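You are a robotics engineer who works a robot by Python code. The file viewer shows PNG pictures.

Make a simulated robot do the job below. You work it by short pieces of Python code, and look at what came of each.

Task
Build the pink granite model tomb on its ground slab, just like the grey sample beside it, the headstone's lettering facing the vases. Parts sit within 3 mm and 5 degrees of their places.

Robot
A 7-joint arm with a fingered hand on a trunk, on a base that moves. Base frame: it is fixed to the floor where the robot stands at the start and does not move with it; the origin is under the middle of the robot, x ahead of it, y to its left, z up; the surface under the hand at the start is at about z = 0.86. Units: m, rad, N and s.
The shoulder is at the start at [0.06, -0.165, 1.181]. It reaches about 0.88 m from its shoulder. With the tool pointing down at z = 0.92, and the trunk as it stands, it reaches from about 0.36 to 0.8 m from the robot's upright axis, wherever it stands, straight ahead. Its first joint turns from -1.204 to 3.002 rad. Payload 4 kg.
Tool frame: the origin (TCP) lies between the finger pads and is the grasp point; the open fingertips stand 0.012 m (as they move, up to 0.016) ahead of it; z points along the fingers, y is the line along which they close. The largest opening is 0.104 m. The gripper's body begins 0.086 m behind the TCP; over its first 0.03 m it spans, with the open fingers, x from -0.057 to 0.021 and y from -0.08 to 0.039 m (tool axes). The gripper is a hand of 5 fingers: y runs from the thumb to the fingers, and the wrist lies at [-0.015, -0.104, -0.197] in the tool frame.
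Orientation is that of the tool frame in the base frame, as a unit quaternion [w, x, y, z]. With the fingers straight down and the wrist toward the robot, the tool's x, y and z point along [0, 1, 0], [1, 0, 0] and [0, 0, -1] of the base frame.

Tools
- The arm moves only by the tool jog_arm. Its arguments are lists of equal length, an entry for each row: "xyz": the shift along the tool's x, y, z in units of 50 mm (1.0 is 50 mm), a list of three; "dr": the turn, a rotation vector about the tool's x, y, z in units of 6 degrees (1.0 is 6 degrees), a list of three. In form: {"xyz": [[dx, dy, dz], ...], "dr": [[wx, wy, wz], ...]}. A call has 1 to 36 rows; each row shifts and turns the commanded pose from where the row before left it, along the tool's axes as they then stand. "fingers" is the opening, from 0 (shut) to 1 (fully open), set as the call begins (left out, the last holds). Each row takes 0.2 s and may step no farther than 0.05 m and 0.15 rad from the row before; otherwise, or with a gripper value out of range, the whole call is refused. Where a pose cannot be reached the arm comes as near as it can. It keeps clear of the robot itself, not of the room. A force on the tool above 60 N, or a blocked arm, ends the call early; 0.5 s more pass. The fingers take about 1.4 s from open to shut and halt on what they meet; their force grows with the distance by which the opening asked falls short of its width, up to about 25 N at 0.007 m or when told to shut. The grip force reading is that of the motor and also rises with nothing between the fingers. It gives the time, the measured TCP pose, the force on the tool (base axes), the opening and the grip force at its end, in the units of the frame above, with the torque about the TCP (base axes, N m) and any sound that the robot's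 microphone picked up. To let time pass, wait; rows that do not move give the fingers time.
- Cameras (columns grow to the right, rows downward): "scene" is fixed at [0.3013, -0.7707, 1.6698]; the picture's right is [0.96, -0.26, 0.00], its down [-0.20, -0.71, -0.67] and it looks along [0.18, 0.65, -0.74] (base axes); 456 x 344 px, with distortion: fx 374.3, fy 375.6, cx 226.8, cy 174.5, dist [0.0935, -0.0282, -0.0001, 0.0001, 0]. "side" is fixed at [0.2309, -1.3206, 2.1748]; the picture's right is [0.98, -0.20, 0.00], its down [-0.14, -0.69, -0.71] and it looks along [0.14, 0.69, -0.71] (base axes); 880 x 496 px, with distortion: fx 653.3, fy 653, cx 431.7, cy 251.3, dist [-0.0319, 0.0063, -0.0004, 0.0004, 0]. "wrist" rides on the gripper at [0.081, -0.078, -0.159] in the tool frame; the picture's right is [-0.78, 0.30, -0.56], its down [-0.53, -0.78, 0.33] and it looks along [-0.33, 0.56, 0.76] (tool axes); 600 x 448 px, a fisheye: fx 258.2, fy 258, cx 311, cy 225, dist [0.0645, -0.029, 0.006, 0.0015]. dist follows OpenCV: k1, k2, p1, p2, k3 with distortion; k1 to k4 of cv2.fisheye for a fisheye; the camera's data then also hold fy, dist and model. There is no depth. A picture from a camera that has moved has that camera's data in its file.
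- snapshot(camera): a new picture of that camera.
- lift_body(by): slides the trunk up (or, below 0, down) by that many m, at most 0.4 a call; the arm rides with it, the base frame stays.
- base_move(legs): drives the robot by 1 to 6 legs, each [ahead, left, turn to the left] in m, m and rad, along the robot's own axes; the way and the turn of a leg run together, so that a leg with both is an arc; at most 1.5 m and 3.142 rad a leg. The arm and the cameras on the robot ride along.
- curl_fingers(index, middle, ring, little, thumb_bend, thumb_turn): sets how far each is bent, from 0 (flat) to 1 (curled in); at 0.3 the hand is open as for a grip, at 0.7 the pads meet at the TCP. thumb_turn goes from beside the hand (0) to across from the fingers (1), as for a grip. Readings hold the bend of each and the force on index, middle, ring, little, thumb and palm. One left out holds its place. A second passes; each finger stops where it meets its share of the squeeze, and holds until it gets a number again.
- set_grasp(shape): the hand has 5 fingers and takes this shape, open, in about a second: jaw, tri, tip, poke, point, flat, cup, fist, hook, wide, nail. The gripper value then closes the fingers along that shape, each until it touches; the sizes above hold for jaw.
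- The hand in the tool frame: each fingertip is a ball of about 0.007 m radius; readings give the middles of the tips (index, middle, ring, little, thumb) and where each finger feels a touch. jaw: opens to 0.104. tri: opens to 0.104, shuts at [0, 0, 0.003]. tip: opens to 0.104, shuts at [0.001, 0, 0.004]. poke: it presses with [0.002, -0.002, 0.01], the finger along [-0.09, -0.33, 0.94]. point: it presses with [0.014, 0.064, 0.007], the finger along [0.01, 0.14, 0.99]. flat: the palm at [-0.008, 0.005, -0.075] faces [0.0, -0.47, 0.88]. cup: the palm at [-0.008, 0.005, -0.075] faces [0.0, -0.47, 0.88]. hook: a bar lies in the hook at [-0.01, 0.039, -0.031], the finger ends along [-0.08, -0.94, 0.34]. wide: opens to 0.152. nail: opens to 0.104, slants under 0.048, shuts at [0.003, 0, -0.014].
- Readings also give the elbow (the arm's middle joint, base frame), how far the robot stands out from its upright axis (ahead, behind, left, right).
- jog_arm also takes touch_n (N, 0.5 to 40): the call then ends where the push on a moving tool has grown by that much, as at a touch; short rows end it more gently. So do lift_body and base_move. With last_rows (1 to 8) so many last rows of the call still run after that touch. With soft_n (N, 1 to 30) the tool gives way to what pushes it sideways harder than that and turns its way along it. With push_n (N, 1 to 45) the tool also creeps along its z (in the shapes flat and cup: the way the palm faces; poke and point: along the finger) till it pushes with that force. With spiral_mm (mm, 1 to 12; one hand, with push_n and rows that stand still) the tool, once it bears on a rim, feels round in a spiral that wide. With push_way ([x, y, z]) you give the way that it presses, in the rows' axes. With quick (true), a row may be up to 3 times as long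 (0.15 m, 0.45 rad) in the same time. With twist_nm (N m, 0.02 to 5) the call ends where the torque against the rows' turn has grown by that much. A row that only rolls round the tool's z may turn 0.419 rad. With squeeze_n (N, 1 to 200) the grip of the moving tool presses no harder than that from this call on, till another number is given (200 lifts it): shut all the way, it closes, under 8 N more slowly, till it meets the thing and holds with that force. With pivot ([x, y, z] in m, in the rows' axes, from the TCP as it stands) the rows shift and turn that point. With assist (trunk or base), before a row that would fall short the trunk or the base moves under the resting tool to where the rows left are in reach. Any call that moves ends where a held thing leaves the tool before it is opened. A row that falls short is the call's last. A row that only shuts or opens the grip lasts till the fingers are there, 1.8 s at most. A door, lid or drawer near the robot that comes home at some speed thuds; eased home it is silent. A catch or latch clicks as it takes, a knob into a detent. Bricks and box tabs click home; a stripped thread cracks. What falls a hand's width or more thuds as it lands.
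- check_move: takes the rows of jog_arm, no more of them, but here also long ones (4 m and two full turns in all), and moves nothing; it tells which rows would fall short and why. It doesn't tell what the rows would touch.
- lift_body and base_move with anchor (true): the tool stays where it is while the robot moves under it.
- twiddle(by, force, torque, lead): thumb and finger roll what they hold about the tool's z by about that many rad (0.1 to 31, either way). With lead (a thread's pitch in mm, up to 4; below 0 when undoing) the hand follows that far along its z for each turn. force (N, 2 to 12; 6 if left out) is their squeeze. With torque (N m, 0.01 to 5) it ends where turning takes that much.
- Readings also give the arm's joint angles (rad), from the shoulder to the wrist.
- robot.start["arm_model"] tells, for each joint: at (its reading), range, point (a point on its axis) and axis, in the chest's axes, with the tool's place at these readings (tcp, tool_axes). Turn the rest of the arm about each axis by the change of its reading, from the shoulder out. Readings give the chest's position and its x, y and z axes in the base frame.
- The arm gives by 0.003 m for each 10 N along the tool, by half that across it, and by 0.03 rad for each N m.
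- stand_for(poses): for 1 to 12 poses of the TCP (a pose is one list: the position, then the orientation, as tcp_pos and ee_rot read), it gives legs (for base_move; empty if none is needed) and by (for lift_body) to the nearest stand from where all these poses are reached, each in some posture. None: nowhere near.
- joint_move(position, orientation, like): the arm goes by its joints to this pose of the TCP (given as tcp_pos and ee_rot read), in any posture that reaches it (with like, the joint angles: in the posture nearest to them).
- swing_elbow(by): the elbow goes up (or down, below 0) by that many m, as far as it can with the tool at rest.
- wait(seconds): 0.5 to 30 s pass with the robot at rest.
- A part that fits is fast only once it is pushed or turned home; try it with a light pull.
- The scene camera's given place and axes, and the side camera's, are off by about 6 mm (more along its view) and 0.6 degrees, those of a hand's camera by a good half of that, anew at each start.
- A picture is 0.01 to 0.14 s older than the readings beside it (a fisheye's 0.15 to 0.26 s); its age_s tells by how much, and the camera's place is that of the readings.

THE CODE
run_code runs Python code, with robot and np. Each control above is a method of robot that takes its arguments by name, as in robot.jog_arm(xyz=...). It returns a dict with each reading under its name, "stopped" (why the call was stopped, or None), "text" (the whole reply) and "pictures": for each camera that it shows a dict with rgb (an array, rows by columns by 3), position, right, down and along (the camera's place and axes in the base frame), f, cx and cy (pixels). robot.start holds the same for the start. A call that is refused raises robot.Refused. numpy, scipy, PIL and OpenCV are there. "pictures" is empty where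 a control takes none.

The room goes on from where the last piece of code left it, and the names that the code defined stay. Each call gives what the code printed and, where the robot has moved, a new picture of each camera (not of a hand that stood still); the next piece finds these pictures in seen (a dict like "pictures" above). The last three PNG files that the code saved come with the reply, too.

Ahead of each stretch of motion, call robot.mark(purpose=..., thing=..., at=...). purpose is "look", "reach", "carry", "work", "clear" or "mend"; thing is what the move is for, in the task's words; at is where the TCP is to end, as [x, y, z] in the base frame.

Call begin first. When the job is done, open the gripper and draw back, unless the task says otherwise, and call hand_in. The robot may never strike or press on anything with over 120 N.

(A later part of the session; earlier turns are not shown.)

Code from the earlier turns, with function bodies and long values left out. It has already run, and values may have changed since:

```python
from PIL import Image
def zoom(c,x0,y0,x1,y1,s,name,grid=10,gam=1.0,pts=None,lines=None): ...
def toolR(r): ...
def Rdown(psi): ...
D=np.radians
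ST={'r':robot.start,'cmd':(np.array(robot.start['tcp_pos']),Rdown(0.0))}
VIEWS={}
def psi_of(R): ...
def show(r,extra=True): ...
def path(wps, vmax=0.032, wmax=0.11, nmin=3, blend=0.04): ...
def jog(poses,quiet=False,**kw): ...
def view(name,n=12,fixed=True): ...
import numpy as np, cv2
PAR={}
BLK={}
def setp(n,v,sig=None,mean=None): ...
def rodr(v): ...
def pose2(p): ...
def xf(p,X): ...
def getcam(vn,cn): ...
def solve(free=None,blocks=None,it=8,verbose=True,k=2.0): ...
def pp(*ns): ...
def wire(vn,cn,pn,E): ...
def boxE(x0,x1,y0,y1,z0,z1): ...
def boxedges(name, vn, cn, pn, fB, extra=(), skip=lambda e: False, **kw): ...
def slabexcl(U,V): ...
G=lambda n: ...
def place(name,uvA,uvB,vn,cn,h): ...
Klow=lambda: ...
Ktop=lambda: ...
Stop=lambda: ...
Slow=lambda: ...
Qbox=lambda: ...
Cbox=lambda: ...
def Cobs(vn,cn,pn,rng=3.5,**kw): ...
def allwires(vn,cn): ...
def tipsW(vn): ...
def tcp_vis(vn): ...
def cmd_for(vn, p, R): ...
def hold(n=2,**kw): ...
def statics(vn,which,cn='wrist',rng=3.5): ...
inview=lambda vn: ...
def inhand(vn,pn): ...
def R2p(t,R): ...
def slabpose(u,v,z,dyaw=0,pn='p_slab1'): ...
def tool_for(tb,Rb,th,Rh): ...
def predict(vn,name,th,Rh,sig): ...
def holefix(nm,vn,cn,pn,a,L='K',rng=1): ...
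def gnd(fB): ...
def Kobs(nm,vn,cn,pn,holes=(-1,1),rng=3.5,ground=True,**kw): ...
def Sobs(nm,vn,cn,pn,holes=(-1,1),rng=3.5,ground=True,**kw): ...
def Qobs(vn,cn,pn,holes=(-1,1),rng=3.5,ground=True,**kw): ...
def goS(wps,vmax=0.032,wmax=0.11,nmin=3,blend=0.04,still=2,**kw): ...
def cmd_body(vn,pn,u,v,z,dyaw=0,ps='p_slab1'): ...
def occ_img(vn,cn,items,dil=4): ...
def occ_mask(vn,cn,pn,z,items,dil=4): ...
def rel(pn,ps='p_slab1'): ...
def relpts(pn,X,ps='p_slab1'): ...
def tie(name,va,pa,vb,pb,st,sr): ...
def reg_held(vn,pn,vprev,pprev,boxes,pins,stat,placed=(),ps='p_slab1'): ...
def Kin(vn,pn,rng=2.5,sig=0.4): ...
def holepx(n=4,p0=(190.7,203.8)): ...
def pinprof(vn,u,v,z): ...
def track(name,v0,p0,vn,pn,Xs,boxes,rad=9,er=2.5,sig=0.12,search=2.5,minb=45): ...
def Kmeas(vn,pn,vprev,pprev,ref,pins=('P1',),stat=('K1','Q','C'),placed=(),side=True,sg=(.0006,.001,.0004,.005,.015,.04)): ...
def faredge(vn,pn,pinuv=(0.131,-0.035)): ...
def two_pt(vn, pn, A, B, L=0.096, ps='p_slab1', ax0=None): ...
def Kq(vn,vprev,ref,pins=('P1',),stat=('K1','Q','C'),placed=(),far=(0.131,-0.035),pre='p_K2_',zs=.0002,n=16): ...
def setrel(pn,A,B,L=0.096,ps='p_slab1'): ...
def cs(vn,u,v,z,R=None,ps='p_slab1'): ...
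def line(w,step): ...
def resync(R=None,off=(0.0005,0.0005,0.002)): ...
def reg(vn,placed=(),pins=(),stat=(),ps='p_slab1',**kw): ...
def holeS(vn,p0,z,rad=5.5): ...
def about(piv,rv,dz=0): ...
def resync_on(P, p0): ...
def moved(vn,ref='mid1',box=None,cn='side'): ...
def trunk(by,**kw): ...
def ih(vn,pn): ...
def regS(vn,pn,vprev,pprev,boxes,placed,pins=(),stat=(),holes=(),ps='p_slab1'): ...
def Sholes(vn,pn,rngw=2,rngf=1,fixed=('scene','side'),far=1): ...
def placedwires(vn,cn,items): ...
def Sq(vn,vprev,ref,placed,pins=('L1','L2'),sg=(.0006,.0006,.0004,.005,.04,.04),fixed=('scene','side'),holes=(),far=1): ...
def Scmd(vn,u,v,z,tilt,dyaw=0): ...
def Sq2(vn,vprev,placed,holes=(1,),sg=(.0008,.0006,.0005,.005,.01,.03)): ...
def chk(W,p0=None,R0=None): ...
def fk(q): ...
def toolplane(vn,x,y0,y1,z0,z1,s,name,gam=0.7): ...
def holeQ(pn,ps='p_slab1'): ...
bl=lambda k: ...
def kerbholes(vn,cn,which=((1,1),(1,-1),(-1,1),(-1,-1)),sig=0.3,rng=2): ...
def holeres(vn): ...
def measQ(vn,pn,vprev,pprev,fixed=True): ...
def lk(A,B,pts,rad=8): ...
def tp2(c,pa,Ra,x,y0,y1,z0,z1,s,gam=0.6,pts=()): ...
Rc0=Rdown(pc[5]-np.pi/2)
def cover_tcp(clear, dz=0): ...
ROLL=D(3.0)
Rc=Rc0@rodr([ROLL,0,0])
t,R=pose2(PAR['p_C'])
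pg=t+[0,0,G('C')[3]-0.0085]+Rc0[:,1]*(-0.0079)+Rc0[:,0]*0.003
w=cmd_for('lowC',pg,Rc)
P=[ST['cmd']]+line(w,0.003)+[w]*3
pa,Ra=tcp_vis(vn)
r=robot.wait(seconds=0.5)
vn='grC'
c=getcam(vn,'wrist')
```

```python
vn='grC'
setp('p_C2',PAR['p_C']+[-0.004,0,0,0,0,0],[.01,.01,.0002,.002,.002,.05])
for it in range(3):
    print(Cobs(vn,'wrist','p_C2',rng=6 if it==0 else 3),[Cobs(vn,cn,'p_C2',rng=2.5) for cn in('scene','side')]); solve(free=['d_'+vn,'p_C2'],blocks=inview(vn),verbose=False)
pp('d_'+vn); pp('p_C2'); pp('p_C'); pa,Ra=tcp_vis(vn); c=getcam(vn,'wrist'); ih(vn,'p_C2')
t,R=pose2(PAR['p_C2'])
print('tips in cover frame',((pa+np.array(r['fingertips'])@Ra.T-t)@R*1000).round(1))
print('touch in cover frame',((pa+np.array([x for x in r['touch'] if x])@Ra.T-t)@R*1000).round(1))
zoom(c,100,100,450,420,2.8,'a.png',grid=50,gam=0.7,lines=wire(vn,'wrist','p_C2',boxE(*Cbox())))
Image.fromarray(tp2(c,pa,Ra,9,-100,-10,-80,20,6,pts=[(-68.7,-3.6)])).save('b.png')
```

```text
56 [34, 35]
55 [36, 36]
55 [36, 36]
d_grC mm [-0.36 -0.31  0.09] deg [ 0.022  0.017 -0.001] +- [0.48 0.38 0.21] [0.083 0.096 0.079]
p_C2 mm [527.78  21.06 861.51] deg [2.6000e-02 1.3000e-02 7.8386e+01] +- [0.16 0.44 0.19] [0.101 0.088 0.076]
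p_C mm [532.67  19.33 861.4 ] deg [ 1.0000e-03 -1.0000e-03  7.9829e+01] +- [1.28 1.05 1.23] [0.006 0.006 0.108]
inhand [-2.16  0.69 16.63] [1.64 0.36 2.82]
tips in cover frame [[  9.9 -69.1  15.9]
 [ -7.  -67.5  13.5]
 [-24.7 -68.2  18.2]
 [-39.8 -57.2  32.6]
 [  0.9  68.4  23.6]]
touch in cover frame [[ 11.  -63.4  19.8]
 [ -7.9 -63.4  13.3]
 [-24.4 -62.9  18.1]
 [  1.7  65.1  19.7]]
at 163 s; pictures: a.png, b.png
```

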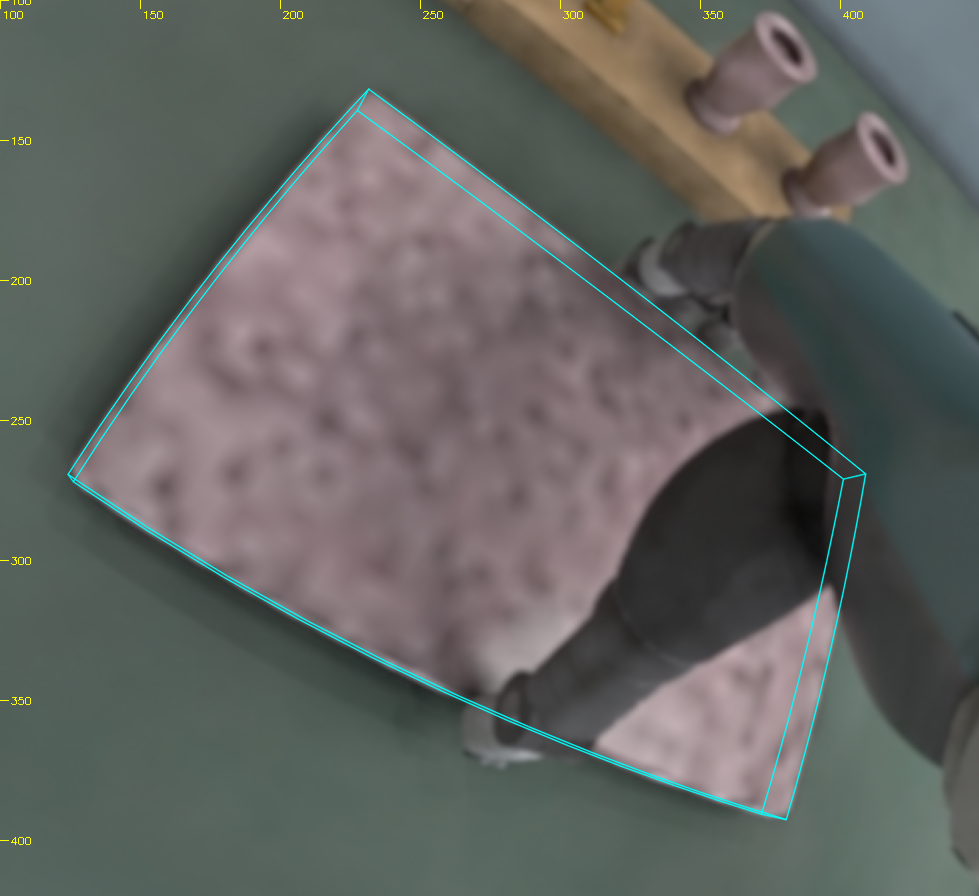

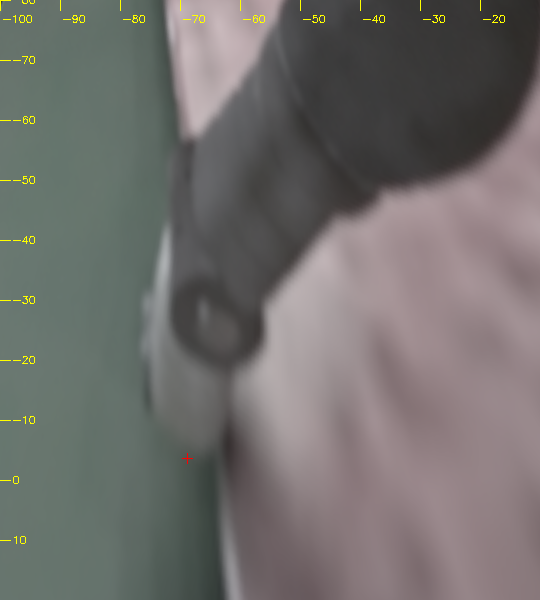

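```python
Rc0=Rdown(PAR['p_C2'][5]-np.pi/2); Rc=Rc0@rodr([D(-0.7),0,0])
pg=np.r_[t[:2],0.8614+0.0110]+Rc0[:,0]*0.002-Rc0[:,1]*0.0003
w=cmd_for('lowC',pg,Rc); print((w[0]-ST['cmd'][0])*1000)
robot.mark(purpose='mend',thing='cover slab',at=list(pg))
P=[ST['cmd']]+line(w,0.002)+[w]*2
r=jog(P,fingers=1.0); print(r['shape'],r['bend'])
r=hold(3,fingers=0.74); print(r['bend'])
view('grC2'); vn='grC2'
setp('p_C3',PAR['p_C2'].copy(),[.005,.005,.0002,.002,.002,.05])
for it in range(3):
    Cobs(vn,'wrist','p_C3',rng=6 if it==0 else 3),[Cobs(vn,cn,'p_C3',rng=2.5) for cn in('scene','side')]; solve(free=['d_'+vn,'p_C3'],blocks=inview(vn),verbose=False)
pp('d_'+vn); pp('p_C3'); pa,Ra=tcp_vis(vn); c=getcam(vn,'wrist'); ih(vn,'p_C3')
t,R=pose2(PAR['p_C3'])
print('tips in cover frame',((pa+np.array(r['fingertips'])@Ra.T-t)@R*1000).round(1))
print('touch in cover frame',((pa+np.array([x for x in r['touch'] if x])@Ra.T-t)@R*1000).round(1))
zoom(c,100,100,450,420,2.8,'a.png',grid=50,gam=0.7,lines=wire(vn,'wrist','p_C3',boxE(*Cbox())))
```

```text
[ 2.46970551 -0.59520571 -1.31705644]
t 165.8 stopped None tcp [0.5279, 0.0216, 0.8693] psi -11.86 zaxis [ 0.0122 -0.0055 -0.9999] | err mm [ 0.1 -2.6 -1.3] deg [-0.06  0.05 -0.01]
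  F [0.5, 0.0, -0.5] T [-0.01, -0.01, -0.02] w 0.1518 gf 0.0 ff [0.0, 0.0, 0.1, 0.1, 0.1, 0.1]
   mean force: [-0.03, -0.4, 0.08]
   fingertips: [[0.0057, 0.0833, -0.0146], [-0.0112, 0.0825, -0.0125], [-0.0283, 0.0847, -0.0164], [-0.0443, 0.0757, -0.0357], [0.0004, -0.0841, -0.0158]]
   joint angles: [0.792, 0.356, -1.314, 1.686, 0.194, -1.504, 1.445]
   elbow: [0.2978, -0.266, 1.0744]
   joints allow a turn about the tool's z of: [1.92, -4.014]
   chest position: [0.0031, -0.0019, 1.2987]
wide [0.14, 0.16, 0.13, 0.01, 0.0, 1.0]
t 167.8 stopped None tcp [0.5256, 0.0238, 0.8736] psi -11.45 zaxis [ 0.0041 -0.0018 -1.    ] | err mm [-2.2 -0.4  3. ] deg [0.15 0.52 0.41]
  F [-5.9, -0.7, 5.1] T [0.09, 0.22, 0.06] w 0.1242 gf 13.7 ff [7.6, 3.0, 5.0, 0.0, 22.1, 0.0]
   mean force: [-3.68, 0.13, 3.35]
   fingertips: [[0.006, 0.068, -0.003], [-0.0112, 0.0681, -0.0023], [-0.0278, 0.0672, -0.0031], [-0.0432, 0.0606, -0.0219], [0.0013, -0.0708, -0.0043]]
   touch: [[0.0063, 0.0629, -0.0084], [-0.0098, 0.0631, -0.0026], [-0.0275, 0.0632, -0.0057], -, [0.0014, -0.0649, -0.009]]
   joint angles: [0.796, 0.356, -1.311, 1.686, 0.208, -1.503, 1.436]
   elbow: [0.2953, -0.266, 1.0758]
   joints allow a turn about the tool's z of: [1.92, -4.014]
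   chest position: [0.0006, -0.0021, 1.299]
[0.25, 0.25, 0.25, 0.25, 0.0, 0.98]
grC2 cam in tool [ 0.0816 -0.0768 -0.1589]
d_grC2 mm [-0.56  0.54 -0.36] deg [ 0.064 -0.049 -0.005] +- [0.44 0.34 0.19] [0.081 0.096 0.08 ]
p_C3 mm [525.28  22.21 861.58] deg [6.5000e-02 5.1000e-02 7.8184e+01] +- [0.16 0.35 0.19] [0.098 0.085 0.078]
inhand [-2.56 -0.43 11.65] [ 0.38  0.02 -0.29]
tips in cover frame [[  9.  -68.3  15. ]
 [ -8.2 -68.5  14.3]
 [-24.8 -67.7  15.1]
 [-40.2 -61.1  33.8]
 [  3.4  70.5  15.6]]
touch in cover frame [[  9.3 -63.2  20.4]
 [ -6.8 -63.5  14.6]
 [-24.5 -63.7  17.7]
 [  3.5  64.6  20.3]]
at 168 s; pictures: scene, wrist, side, a.png
```

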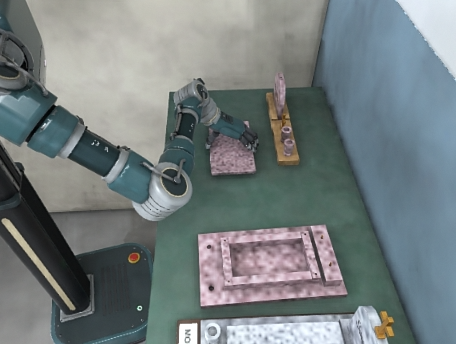

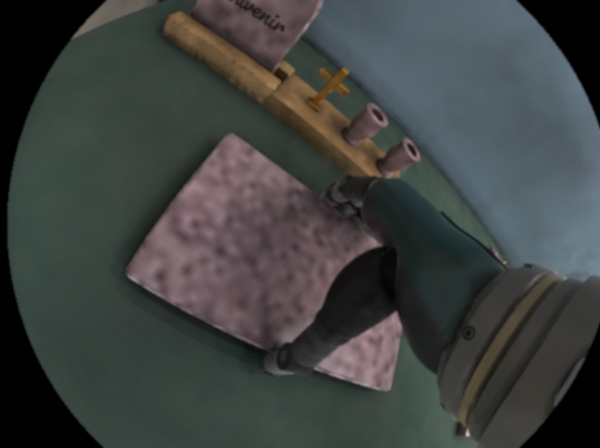

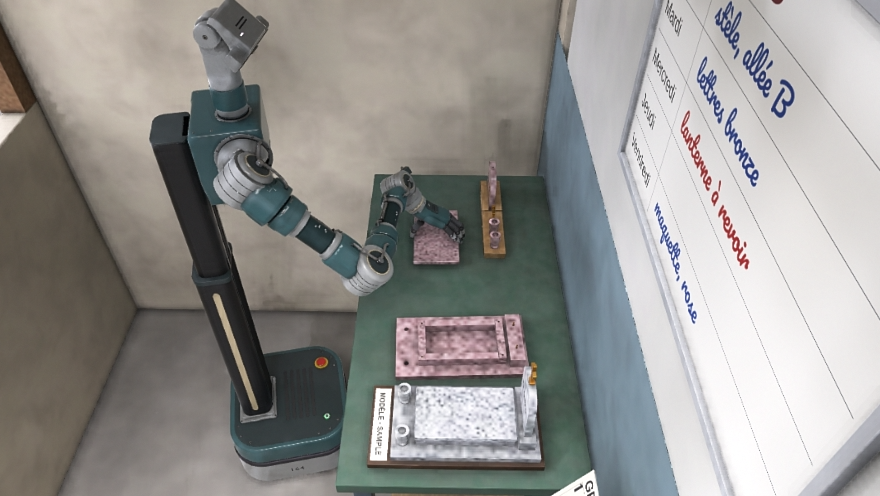

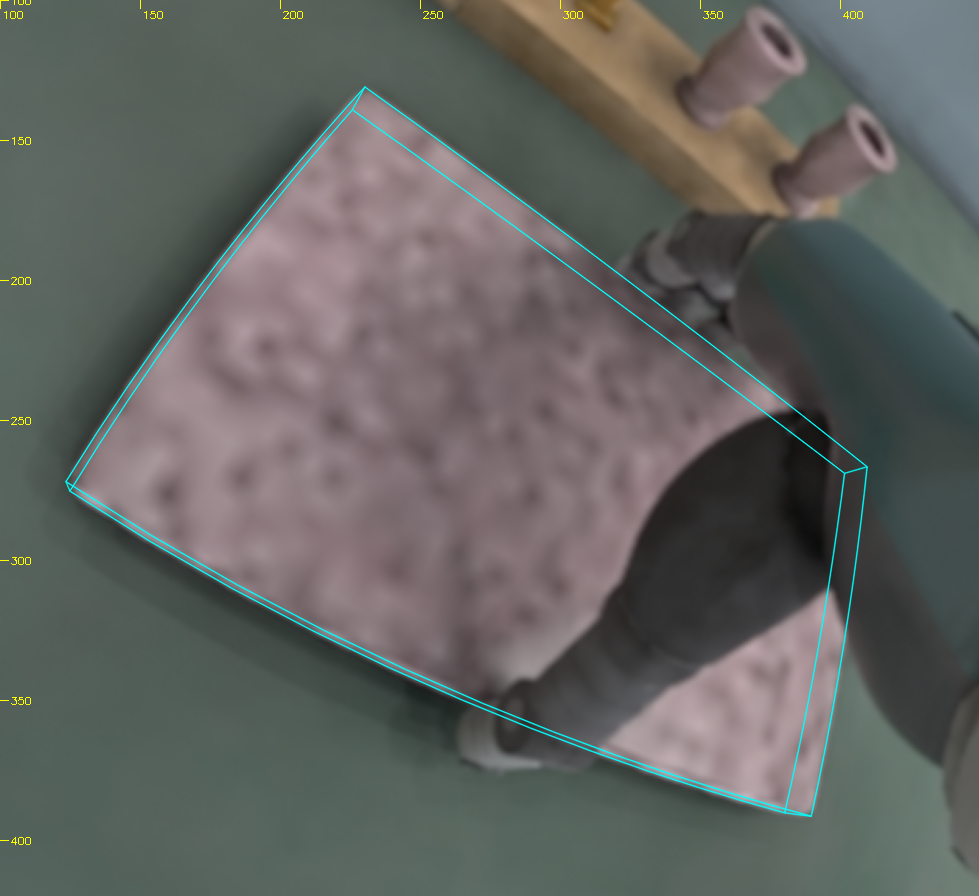

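```python
robot.mark(purpose='carry',thing='cover slab',at=list(xf(PAR['p_slab1'],[0,0,0.026])))
p0,R0=ST['cmd']
r=goS([(p0+[0,0,0.018],R0)],vmax=0.007,still=4); print(r['bend'])
view('upC'); vn='upC'
th,Rh=inhand('grC2','p_C3'); getcam(vn,'wrist')
predict(vn,'p_C_up',th,Rh,[.005,.005,.005,.05,.05,.05])
for it in range(3):
    print(Cobs(vn,'wrist','p_C_up',rng=6 if it==0 else 3),[Cobs(vn,cn,'p_C_up',rng=2.5) for cn in('scene','side')]); solve(free=['d_'+vn,'p_C_up'],blocks=inview(vn),verbose=False)
pp('d_'+vn); pp('p_C_up'); pa,Ra=tcp_vis(vn); c=getcam(vn,'wrist'); ih(vn,'p_C_up')
t,R=pose2(PAR['p_C_up'])
print('tips in cover frame',((pa+np.array(r['fingertips'])@Ra.T-t)@R*1000).round(1))
zoom(c,100,100,450,420,2.8,'a.png',grid=50,gam=0.7,lines=wire(vn,'wrist','p_C_up',boxE(*Cbox())))
zoom(VIEWS[vn]['scene'],190,110,290,190,9,'b.png',gam=0.7)
```

```text
t 169.7 stopped stopped in row 7: the held thing left the tool; the commanded pose is now the measured one tcp [0.5295, 0.0224, 0.8969] psi -11.77 zaxis [ 1.560e-02 -2.000e-04 -9.999e-01] | err mm [ 1.7 -1.8  8.3] deg [ 0.24 -0.15  0.09]
  F [-0.2, 0.4, -0.2] T [0.02, -0.02, 0.01] w 0.1133 gf 0.1 ff [0.1, 0.1, 0.1, 0.0, 0.0, 0.0]
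   mean force: [-0.18, 0.16, 1.05]
   fingertips: [[0.0059, 0.0629, 0.0], [-0.011, 0.0628, 0.0026], [-0.0276, 0.0643, -0.0016], [-0.0438, 0.0579, -0.0201], [0.0006, -0.0651, -0.0012]]
   joint angles: [0.815, 0.361, -1.285, 1.738, 0.22, -1.559, 1.424]
   elbow: [0.2996, -0.2675, 1.0834]
   joints allow a turn about the tool's z of: [1.745, -4.014]
   chest position: [0.0043, -0.0016, 1.2995]
   stopped in row 7: the held thing left the tool; the commanded pose is now the measured one
[0.29, 0.28, 0.27, 0.28, 0.18, 0.98]
upC cam in tool [ 0.0812 -0.0787 -0.1578]
15 [29, 29]
41 [36, 33]
67 [38, 35]
d_upC mm [ 0.33  0.77 -0.85] deg [-0.001  0.018 -0.128] +- [0.78 0.42 0.42] [0.096 0.106 0.093]
p_C_up mm [523.61  20.28 863.04] deg [-5.8000e-02 -1.7000e-02  7.9076e+01] +- [0.2  0.7  0.67] [0.204 0.151 0.078]
inhand [-3.08 -4.11 33.15] [-0.66  0.03 -0.71]
tips in cover frame [[  8.2 -66.7  34. ]
 [ -8.7 -66.4  31.4]
 [-25.3 -67.7  35.6]
 [-41.5 -60.9  54. ]
 [  4.4  61.4  33.6]]
at 170 s; pictures: scene, wrist, side, a.png, b.png
```

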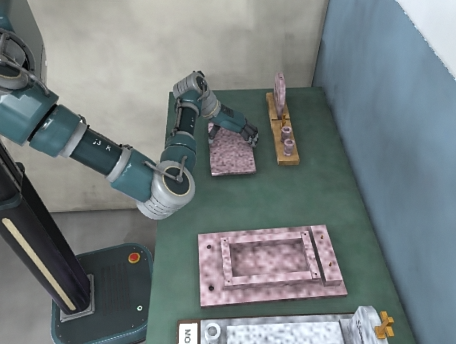

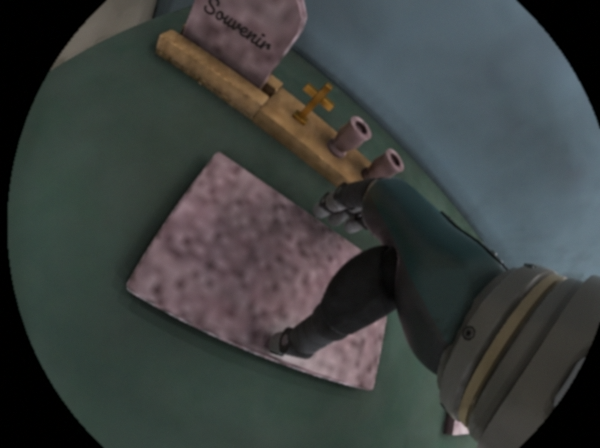

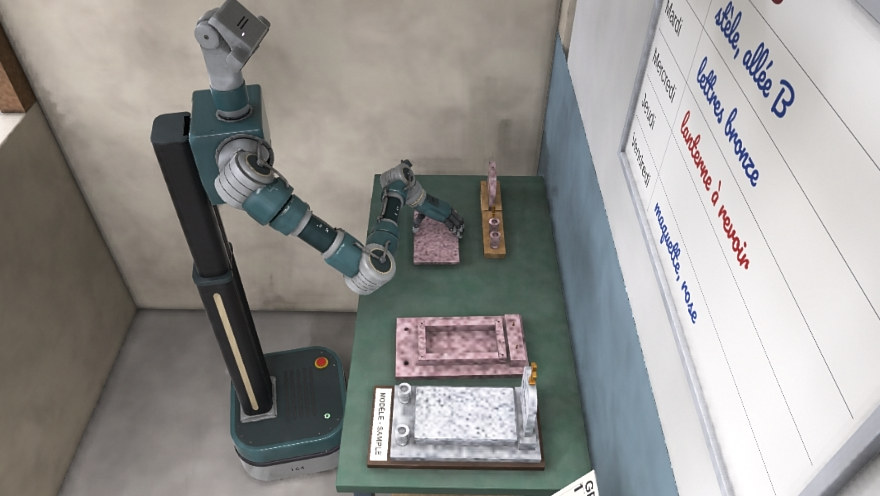

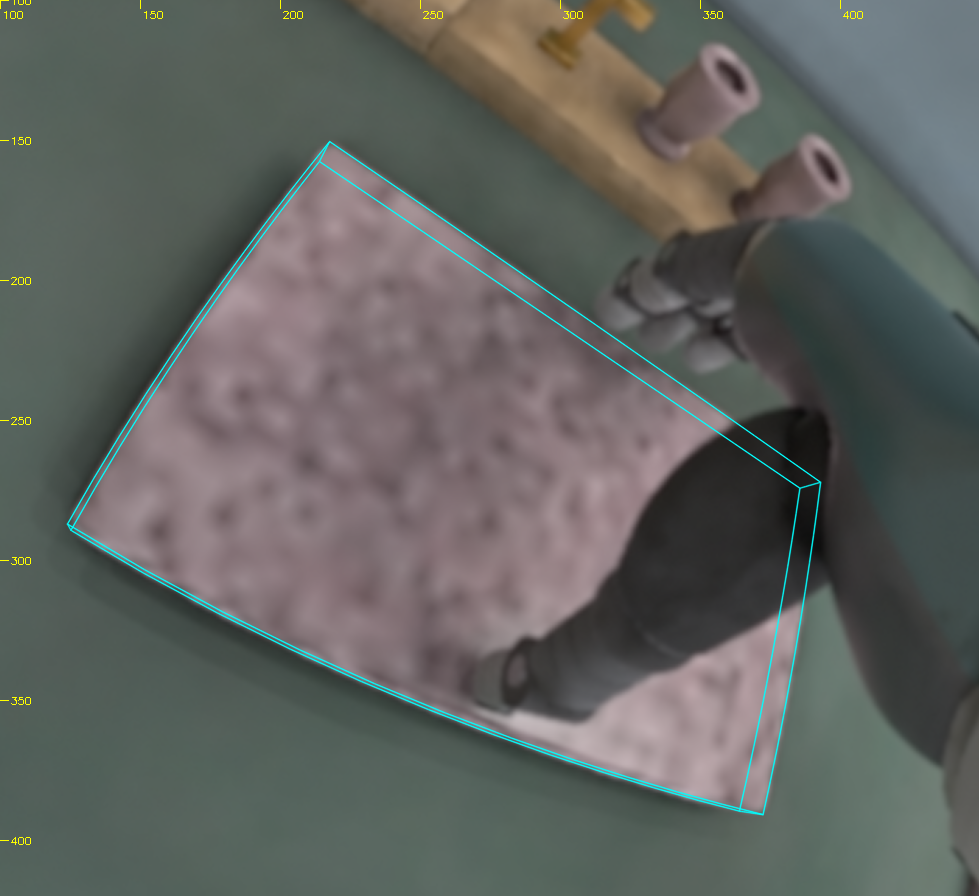

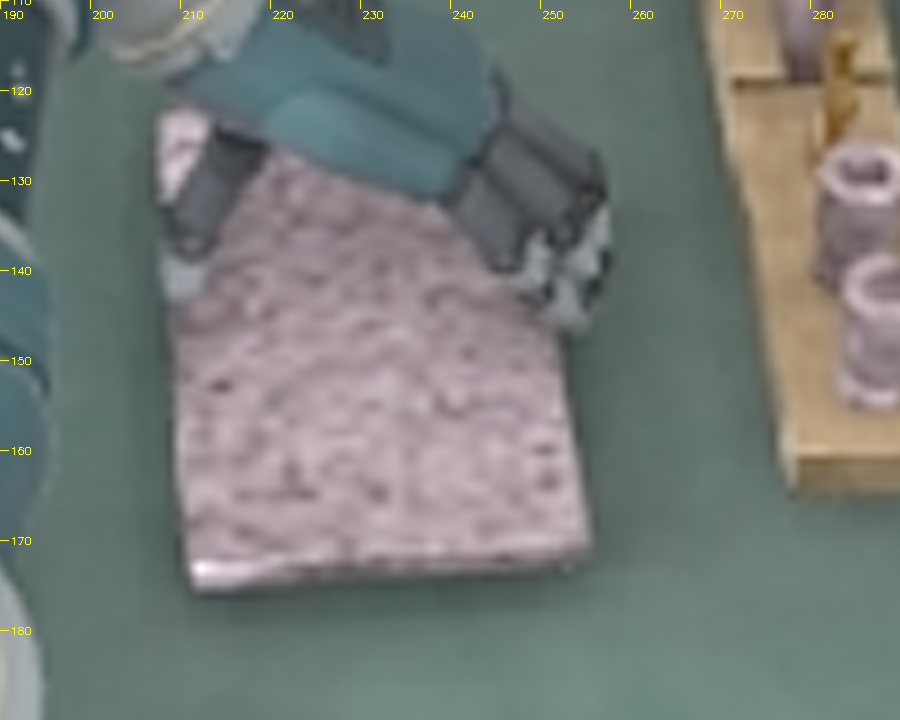

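```python
r=ST['r']; ST['cmd']=(np.array(r['tcp_pos']),toolR(r)); VIEWS['upC']['cmd']=ST['cmd']
vn='upC'
setp('p_C4',np.r_[PAR['p_C_up'][:2],0.8614,0,0,PAR['p_C_up'][5]],[.005,.005,.0002,.002,.002,.05])
for k in [k for k in BLK if inview(vn)(k)]: BLK.pop(k)
for it in range(2):
    Cobs(vn,'wrist','p_C4',rng=4),[Cobs(vn,cn,'p_C4',rng=2.5) for cn in('scene','side')]; solve(free=['d_'+vn,'p_C4'],blocks=inview(vn),verbose=False)
pp('d_'+vn); pp('p_C4'); t,R=pose2(PAR['p_C4'])
Rc0=Rdown(PAR['p_C4'][5]-np.pi/2); Rc=Rc0@rodr([D(-0.7),0,0])
pg=np.r_[t[:2],0.8614+0.0072]+Rc0[:,0]*0.003-Rc0[:,1]*0.0005
w=cmd_for(vn,pg,Rc); print((w[0]-ST['cmd'][0])*1000)
robot.mark(purpose='mend',thing='cover slab',at=list(pg))
P=path([(np.r_[w[0][:2],ST['cmd'][0][2]-0.006],w[1]),w],vmax=0.007,blend=0.004)
r=jog(P+[w]*3,fingers=1.0)
view('lowC3'); vn='lowC3'
for it in range(2):
    Cobs(vn,'wrist','p_C4',rng=4); solve(free=['d_'+vn],blocks=inview(vn),verbose=False)
pp('d_'+vn); pa,Ra=tcp_vis(vn); print('tcp vis',pa.round(4),psi_of(Ra),(pa-pg)*1000); ih(vn,'p_C4')
print('tips in cover frame',((pa+np.array(r['fingertips'])@Ra.T-t)@R*1000).round(1))
```

```text
d_upC mm [-1.04  0.69 -0.02] deg [-0.016 -0.049 -0.139] +- [0.52 0.4  0.25] [0.083 0.094 0.08 ]
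p_C4 mm [523.84  21.26 861.49] deg [-2.3000e-02 -2.3000e-02  7.9097e+01] +- [0.16 0.51 0.19] [0.098 0.088 0.077]
[ -4.12265187   0.82469479 -26.13549032]
t 171.8 stopped None tcp [0.5248, 0.0216, 0.8695] psi -11.45 zaxis [ 1.280e-02  1.000e-04 -9.999e-01] | err mm [-0.6 -1.6 -1.3] deg [ 0.1   0.13 -0.33]
  F [-0.5, 0.2, 0.5] T [-0.03, -0.06, 0.0] w 0.1511 gf 0.1 ff [0.1, 0.1, 0.0, 0.0, 0.1, 0.0]
   mean force: [-0.36, -0.03, 0.04]
   fingertips: [[0.0057, 0.0812, -0.0134], [-0.0106, 0.0827, -0.0128], [-0.0286, 0.0843, -0.0173], [-0.0453, 0.0756, -0.0359], [0.0, -0.0839, -0.0147]]
   joint angles: [0.775, 0.36, -1.304, 1.698, 0.18, -1.501, 1.436]
   elbow: [0.2904, -0.2655, 1.0678]
   joints allow a turn about the tool's z of: [1.92, -4.014]
   chest position: [0.0041, -0.0017, 1.2995]
lowC3 cam in tool [ 0.0824 -0.079  -0.1592]
d_lowC3 mm [-0.14  0.95 -1.  ] deg [ 0.172 -0.042 -0.032] +- [0.34 0.21 0.09] [0.06  0.089 0.037]
tcp vis [0.5237 0.0236 0.8702] -11.091315522613282 [-0.26254399 -0.74720165  1.64238349]
inhand [-2.23  0.5   8.75] [-0.19  0.08 -0.81]
tips in cover frame [[  7.6 -80.4  23.3]
 [ -8.7 -81.9  22.7]
 [-26.7 -83.3  27.2]
 [-43.4 -74.3  45.7]
 [  2.5  84.7  22.3]]
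at 172 s; pictures: scene, wrist, side
```

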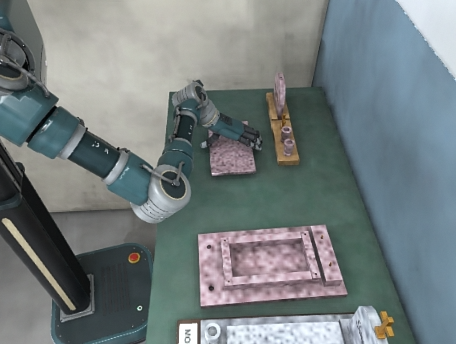

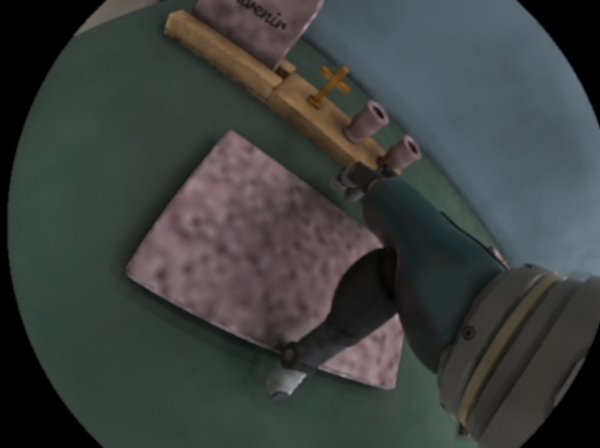

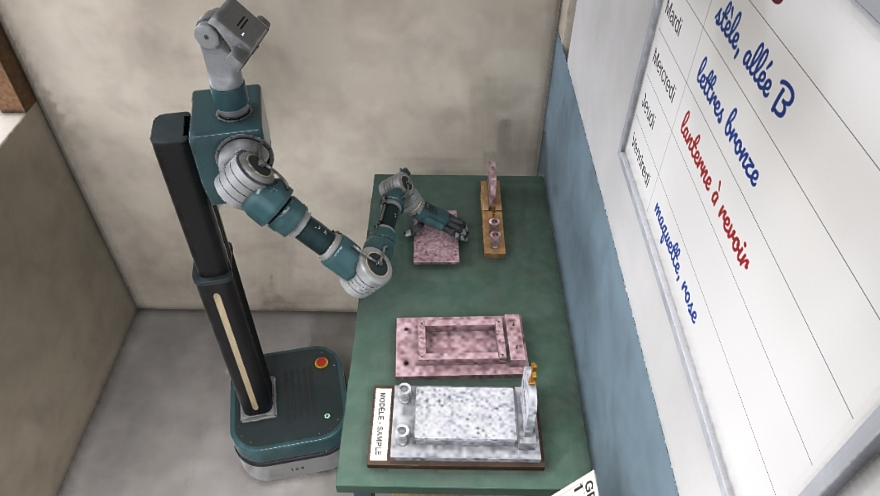

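```python
p0,R0=ST['cmd']; w=(p0+[0,0,-0.0025]+0.0007*Rc0[:,0],R0)
jog([w,w],quiet=True)
r=hold(2,fingers=0.675); print(r['bend'])
r=robot.wait(seconds=0.5); ST['r']=r; show(r); print(r['bend'])
def measC(vn,pn,p0,sig):
    setp(pn,np.array(p0,float),sig)
    for it in range(3):
        Cobs(vn,'wrist',pn,rng=6 if it==0 else 3),[Cobs(vn,cn,pn,rng=2.5) for cn in('scene','side')]; solve(free=['d_'+vn,pn],blocks=inview(vn),verbose=False)
    pp('d_'+vn); pp(pn); pa,Ra=tcp_vis(vn); ih(vn,pn); t,R=pose2(PAR[pn]); r=VIEWS[vn]['r']
    print('tips in cover frame',((pa+np.array(r['fingertips'])@Ra.T-t)@R*1000).round(1).tolist())
    if r.get('touch') and any(r['touch']): print('touch in cover frame',((pa+np.array([x for x in r['touch'] if x])@Ra.T-t)@R*1000).round(1).tolist())
view('grC3'); measC('grC3','p_C5',PAR['p_C4'],[.005,.005,.0002,.002,.002,.05])
vn='grC3'; c=getcam(vn,'wrist'); pa,Ra=tcp_vis(vn)
zoom(c,230,150,430,400,4,'a.png',grid=50,gam=0.6)
Image.fromarray(np.hstack([tp2(c,pa,Ra,9,-100,-10,-80,20,6,pts=[np.array(r['fingertips'][4][1:])*1000]),tp2(c,pa,Ra,13,20,110,-80,20,6,pts=[np.array(r['fingertips'][0][1:])*1000])])).save('b.png')
```

```text
t 173.8 stopped None tcp [0.523, 0.0235, 0.8685] psi -11.04 zaxis [ 0.0172  0.0012 -0.9999] | err mm [-2.5 -0.4  0.2] deg [ 0.16 -0.12  0.08]
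  F [-2.5, -0.5, 4.1] T [0.06, -0.09, 0.1] w 0.1226 gf 11.3 ff [9.8, 4.2, 2.1, 0.0, 18.7, 0.1]
   mean force: [-0.28, 0.01, 2.26]
   fingertips: [[0.006, 0.0708, -0.0032], [-0.0106, 0.0694, -0.0015], [-0.0283, 0.07, -0.0057], [-0.0427, 0.0578, -0.0205], [-0.0004, -0.0704, -0.0042]]
   touch: [[0.0072, 0.0647, -0.0103], [-0.0119, 0.0644, -0.0016], [-0.0277, 0.0637, -0.0096], -, [0.0002, -0.0639, -0.0131]]
   joint angles: [0.773, 0.356, -1.304, 1.695, 0.178, -1.496, 1.435]
   elbow: [0.291, -0.2658, 1.0691]
   joints allow a turn about the tool's z of: [1.92, -4.014]
   chest position: [0.0011, -0.0015, 1.2993]
[0.23, 0.24, 0.23, 0.3, 0.0, 1.0]
t 174.3 stopped None tcp [0.5245, 0.0232, 0.8706] psi -11.20 zaxis [ 2.000e-02  9.000e-04 -9.998e-01] | err mm [-1.  -0.7  2.3] deg [ 0.14 -0.28 -0.08]
  F [-1.9, -1.4, 4.6] T [0.01, -0.04, 0.11] w 0.1221 gf 15.5 ff [11.4, 5.3, 2.1, 0.0, 20.8, 0.0]
   mean force: [-2.17, -0.08, 4.37]
   fingertips: [[0.0058, 0.0705, -0.0023], [-0.0109, 0.0687, -0.0013], [-0.0269, 0.0692, -0.0063], [-0.0427, 0.0578, -0.0205], [0.0002, -0.0711, -0.0036]]
   touch: [[0.0065, 0.0639, -0.0113], [-0.0114, 0.0648, -0.0013], [-0.0281, 0.0635, -0.008], -, [0.0006, -0.0643, -0.0131]]
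   joint angles: [0.775, 0.356, -1.304, 1.695, 0.176, -1.497, 1.436]
   elbow: [0.291, -0.2658, 1.0691]
   chest position: [0.0013, -0.0014, 1.2993]
[0.23, 0.25, 0.24, 0.3, 0.0, 0.99]
grC3 cam in tool [ 0.0818 -0.0783 -0.1581]
d_grC3 mm [-0.78 -0.63 -0.9 ] deg [ 0.063 -0.048  0.002] +- [0.48 0.37 0.2 ] [0.082 0.099 0.079]
p_C5 mm [524.29  21.68 861.57] deg [ 2.0000e-03 -3.0000e-03  7.8843e+01] +- [0.16 0.4  0.19] [0.101 0.088 0.077]
inhand [-3.82  0.64  8.37] [ 0.05  0.3  -1.02]
tips in cover frame [[9.6, -69.6, 12.0], [-7.1, -67.9, 10.8], [-23.1, -68.3, 15.8], [-39.0, -56.7, 29.7], [3.9, 71.9, 10.7]]
touch in cover frame [[10.3, -62.9, 20.8], [-7.6, -64.0, 10.8], [-24.3, -62.6, 17.4], [4.3, 65.3, 20.3]]
at 174 s; pictures: scene, wrist, side, a.png, b.png
```

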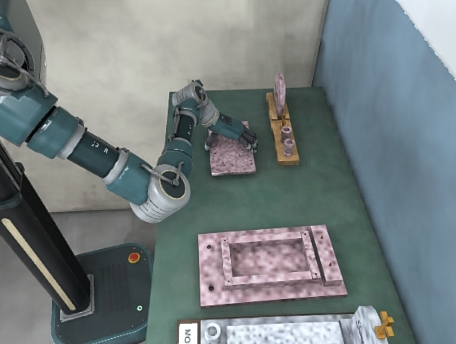

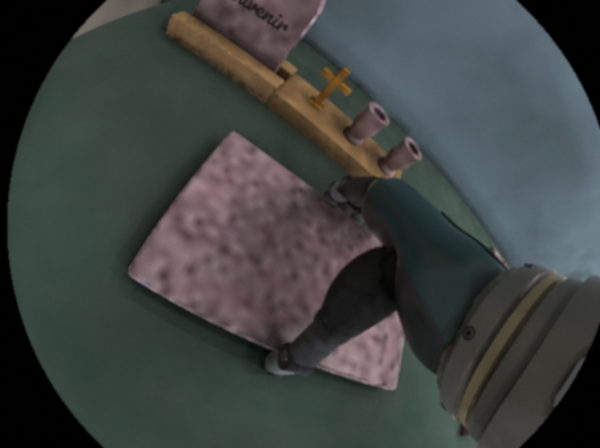

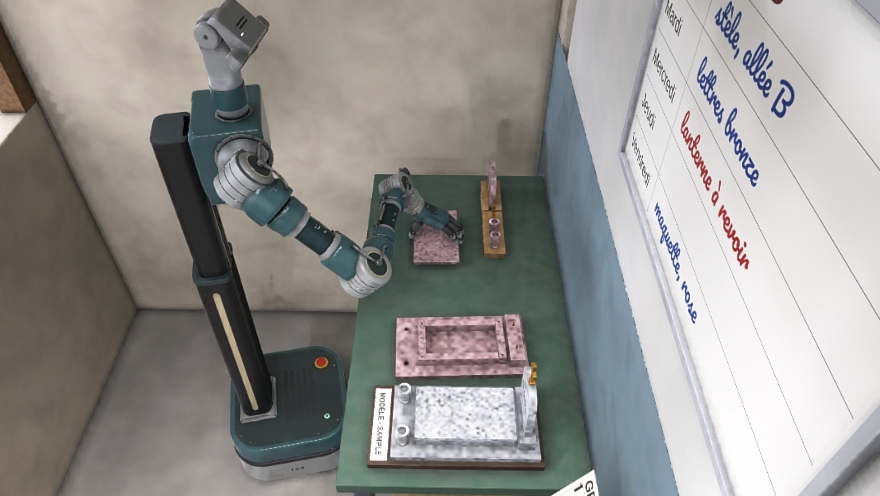

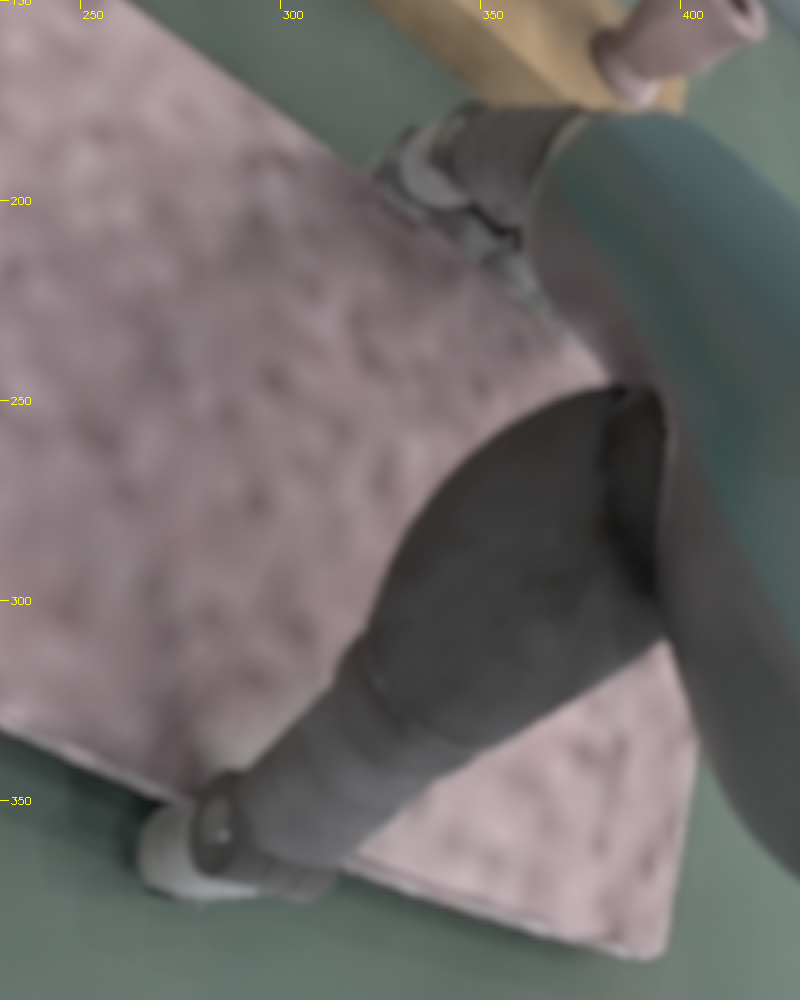

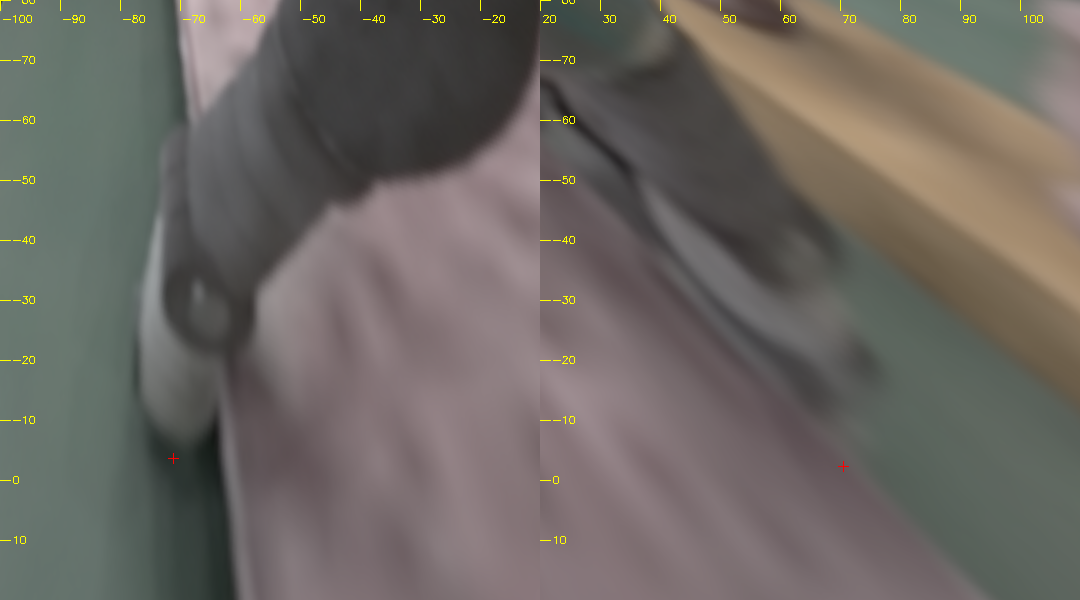

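```python
r=robot.wait(seconds=1.0); ST['r']=r; show(r); print(r['bend'])
```

```text
t 175.3 stopped None tcp [0.5249, 0.0232, 0.8708] psi -11.04 zaxis [ 2.000e-02  9.000e-04 -9.998e-01] | err mm [-0.6 -0.7  2.5] deg [ 0.14 -0.28  0.08]
  F [-1.9, -0.1, 6.9] T [0.01, -0.09, 0.07] w 0.122 gf 23.7 ff [14.6, 6.3, 3.0, 0.0, 25.7, 0.0]
   mean force: [-1.85, -0.44, 4.71]
   fingertips: [[0.0061, 0.0695, -0.0031], [-0.0104, 0.0682, -0.0014], [-0.0288, 0.0694, -0.0048], [-0.0427, 0.0578, -0.0205], [0.0002, -0.0711, -0.0036]]
   touch: [[0.0069, 0.0644, -0.0102], [-0.011, 0.0629, -0.0009], [-0.0282, 0.0645, -0.0078], -, [0.0, -0.0646, -0.0121]]
   joint angles: [0.775, 0.356, -1.304, 1.695, 0.176, -1.497, 1.435]
   elbow: [0.291, -0.2658, 1.0691]
   chest position: [0.0014, -0.0014, 1.2992]
[0.24, 0.25, 0.24, 0.3, 0.0, 0.98]
at 175 s; pictures: scene, wrist, side
```

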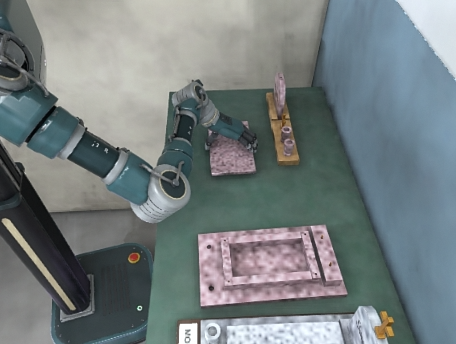

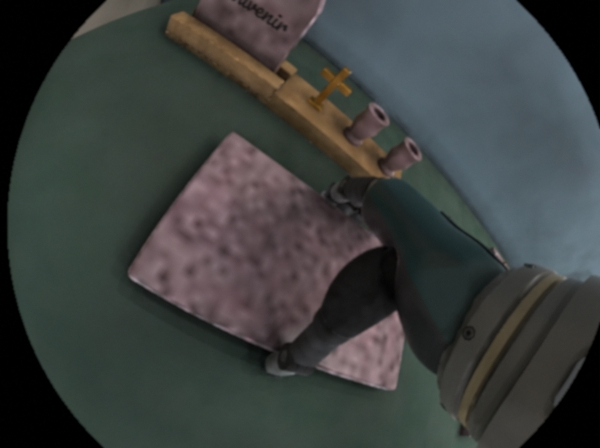

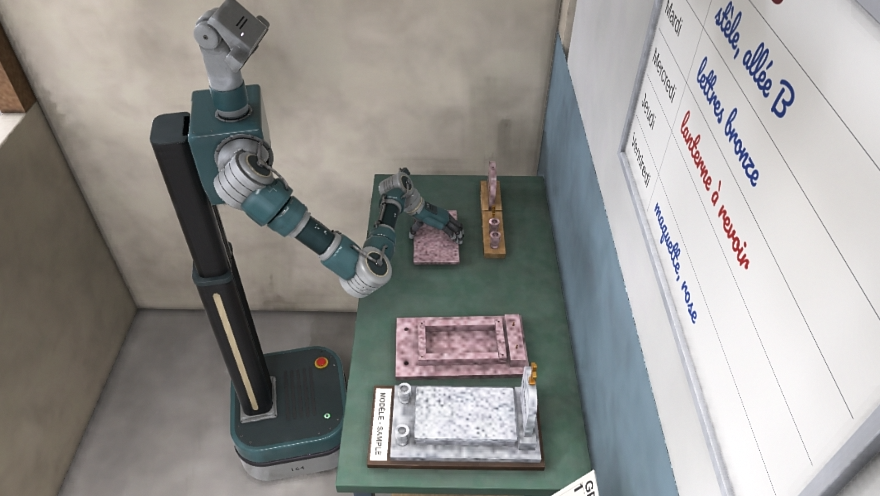

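```python
robot.mark(purpose='carry',thing='cover slab',at=list(xf(PAR['p_slab1'],[0,0,0.023])))
p0,R0=ST['cmd']
P=[(p0+[0,0,z],R0) for z in (0.002,0.005,0.008,0.011,0.013)]
r=jog(P+[P[-1]]*3); print(r['bend'])
view('upC2'); vn='upC2'
th,Rh=inhand('grC3','p_C5'); getcam(vn,'wrist'); pa,Ra=tcp_vis(vn)
measC(vn,'p_C_up2',R2p(pa+Ra@th,Ra@Rh),[.005,.005,.005,.05,.05,.05])
c=getcam(vn,'wrist')
zoom(c,100,100,450,420,2.8,'a.png',grid=50,gam=0.7,lines=wire(vn,'wrist','p_C_up2',boxE(*Cbox())))
```

```text
t 177.1 stopped None tcp [0.5255, 0.0227, 0.8774] psi -11.29 zaxis [ 1.560e-02 -1.000e-04 -9.999e-01] | err mm [-0.  -1.2 -3.9] deg [ 0.09 -0.03 -0.17]
  F [-0.3, -0.5, -12.5] T [0.03, -0.03, 0.01] w 0.1195 gf 24.9 ff [16.3, 7.1, 4.0, 0.0, 26.7, 0.0]
   mean force: [-0.09, -0.21, -12.19]
   fingertips: [[0.007, 0.0681, -0.0034], [-0.011, 0.0673, -0.0011], [-0.0278, 0.0674, -0.0046], [-0.0427, 0.0578, -0.0205], [0.0002, -0.0711, -0.0036]]
   touch: [[0.0074, 0.062, -0.0093], [-0.0111, 0.0638, -0.0012], [-0.0279, 0.0623, -0.007], -, [0.0002, -0.0654, -0.0115]]
   joint angles: [0.78, 0.36, -1.293, 1.717, 0.185, -1.522, 1.429]
   elbow: [0.2925, -0.2682, 1.0735]
   joints allow a turn about the tool's z of: [0.873, -4.014]
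   chest position: [0.0045, -0.0019, 1.2987]
[0.25, 0.26, 0.25, 0.3, 0.0, 0.98]
upC2 cam in tool [ 0.0825 -0.0789 -0.1592]
d_upC2 mm [ 0.94  0.21 -0.54] deg [ 0.147  0.01  -0.109] +- [0.77 0.37 0.33] [0.092 0.106 0.091]
p_C_up2 mm [523.72  20.21 868.33] deg [ 0.09   0.782 78.485] +- [0.22 0.64 0.65] [0.268 0.18  0.079]
inhand [-3.64 -0.26 10.1 ] [ 0.39  0.85 -0.86]
tips in cover frame [[10.9, -68.1, 14.7], [-7.1, -67.4, 12.1], [-23.9, -67.6, 15.4], [-39.1, -57.9, 30.9], [3.1, 71.1, 12.7]]
touch in cover frame [[11.2, -61.9, 20.5], [-7.2, -63.9, 12.2], [-24.1, -62.5, 17.7], [3.1, 65.5, 20.7]]
at 177 s; pictures: scene, wrist, side, a.png
```

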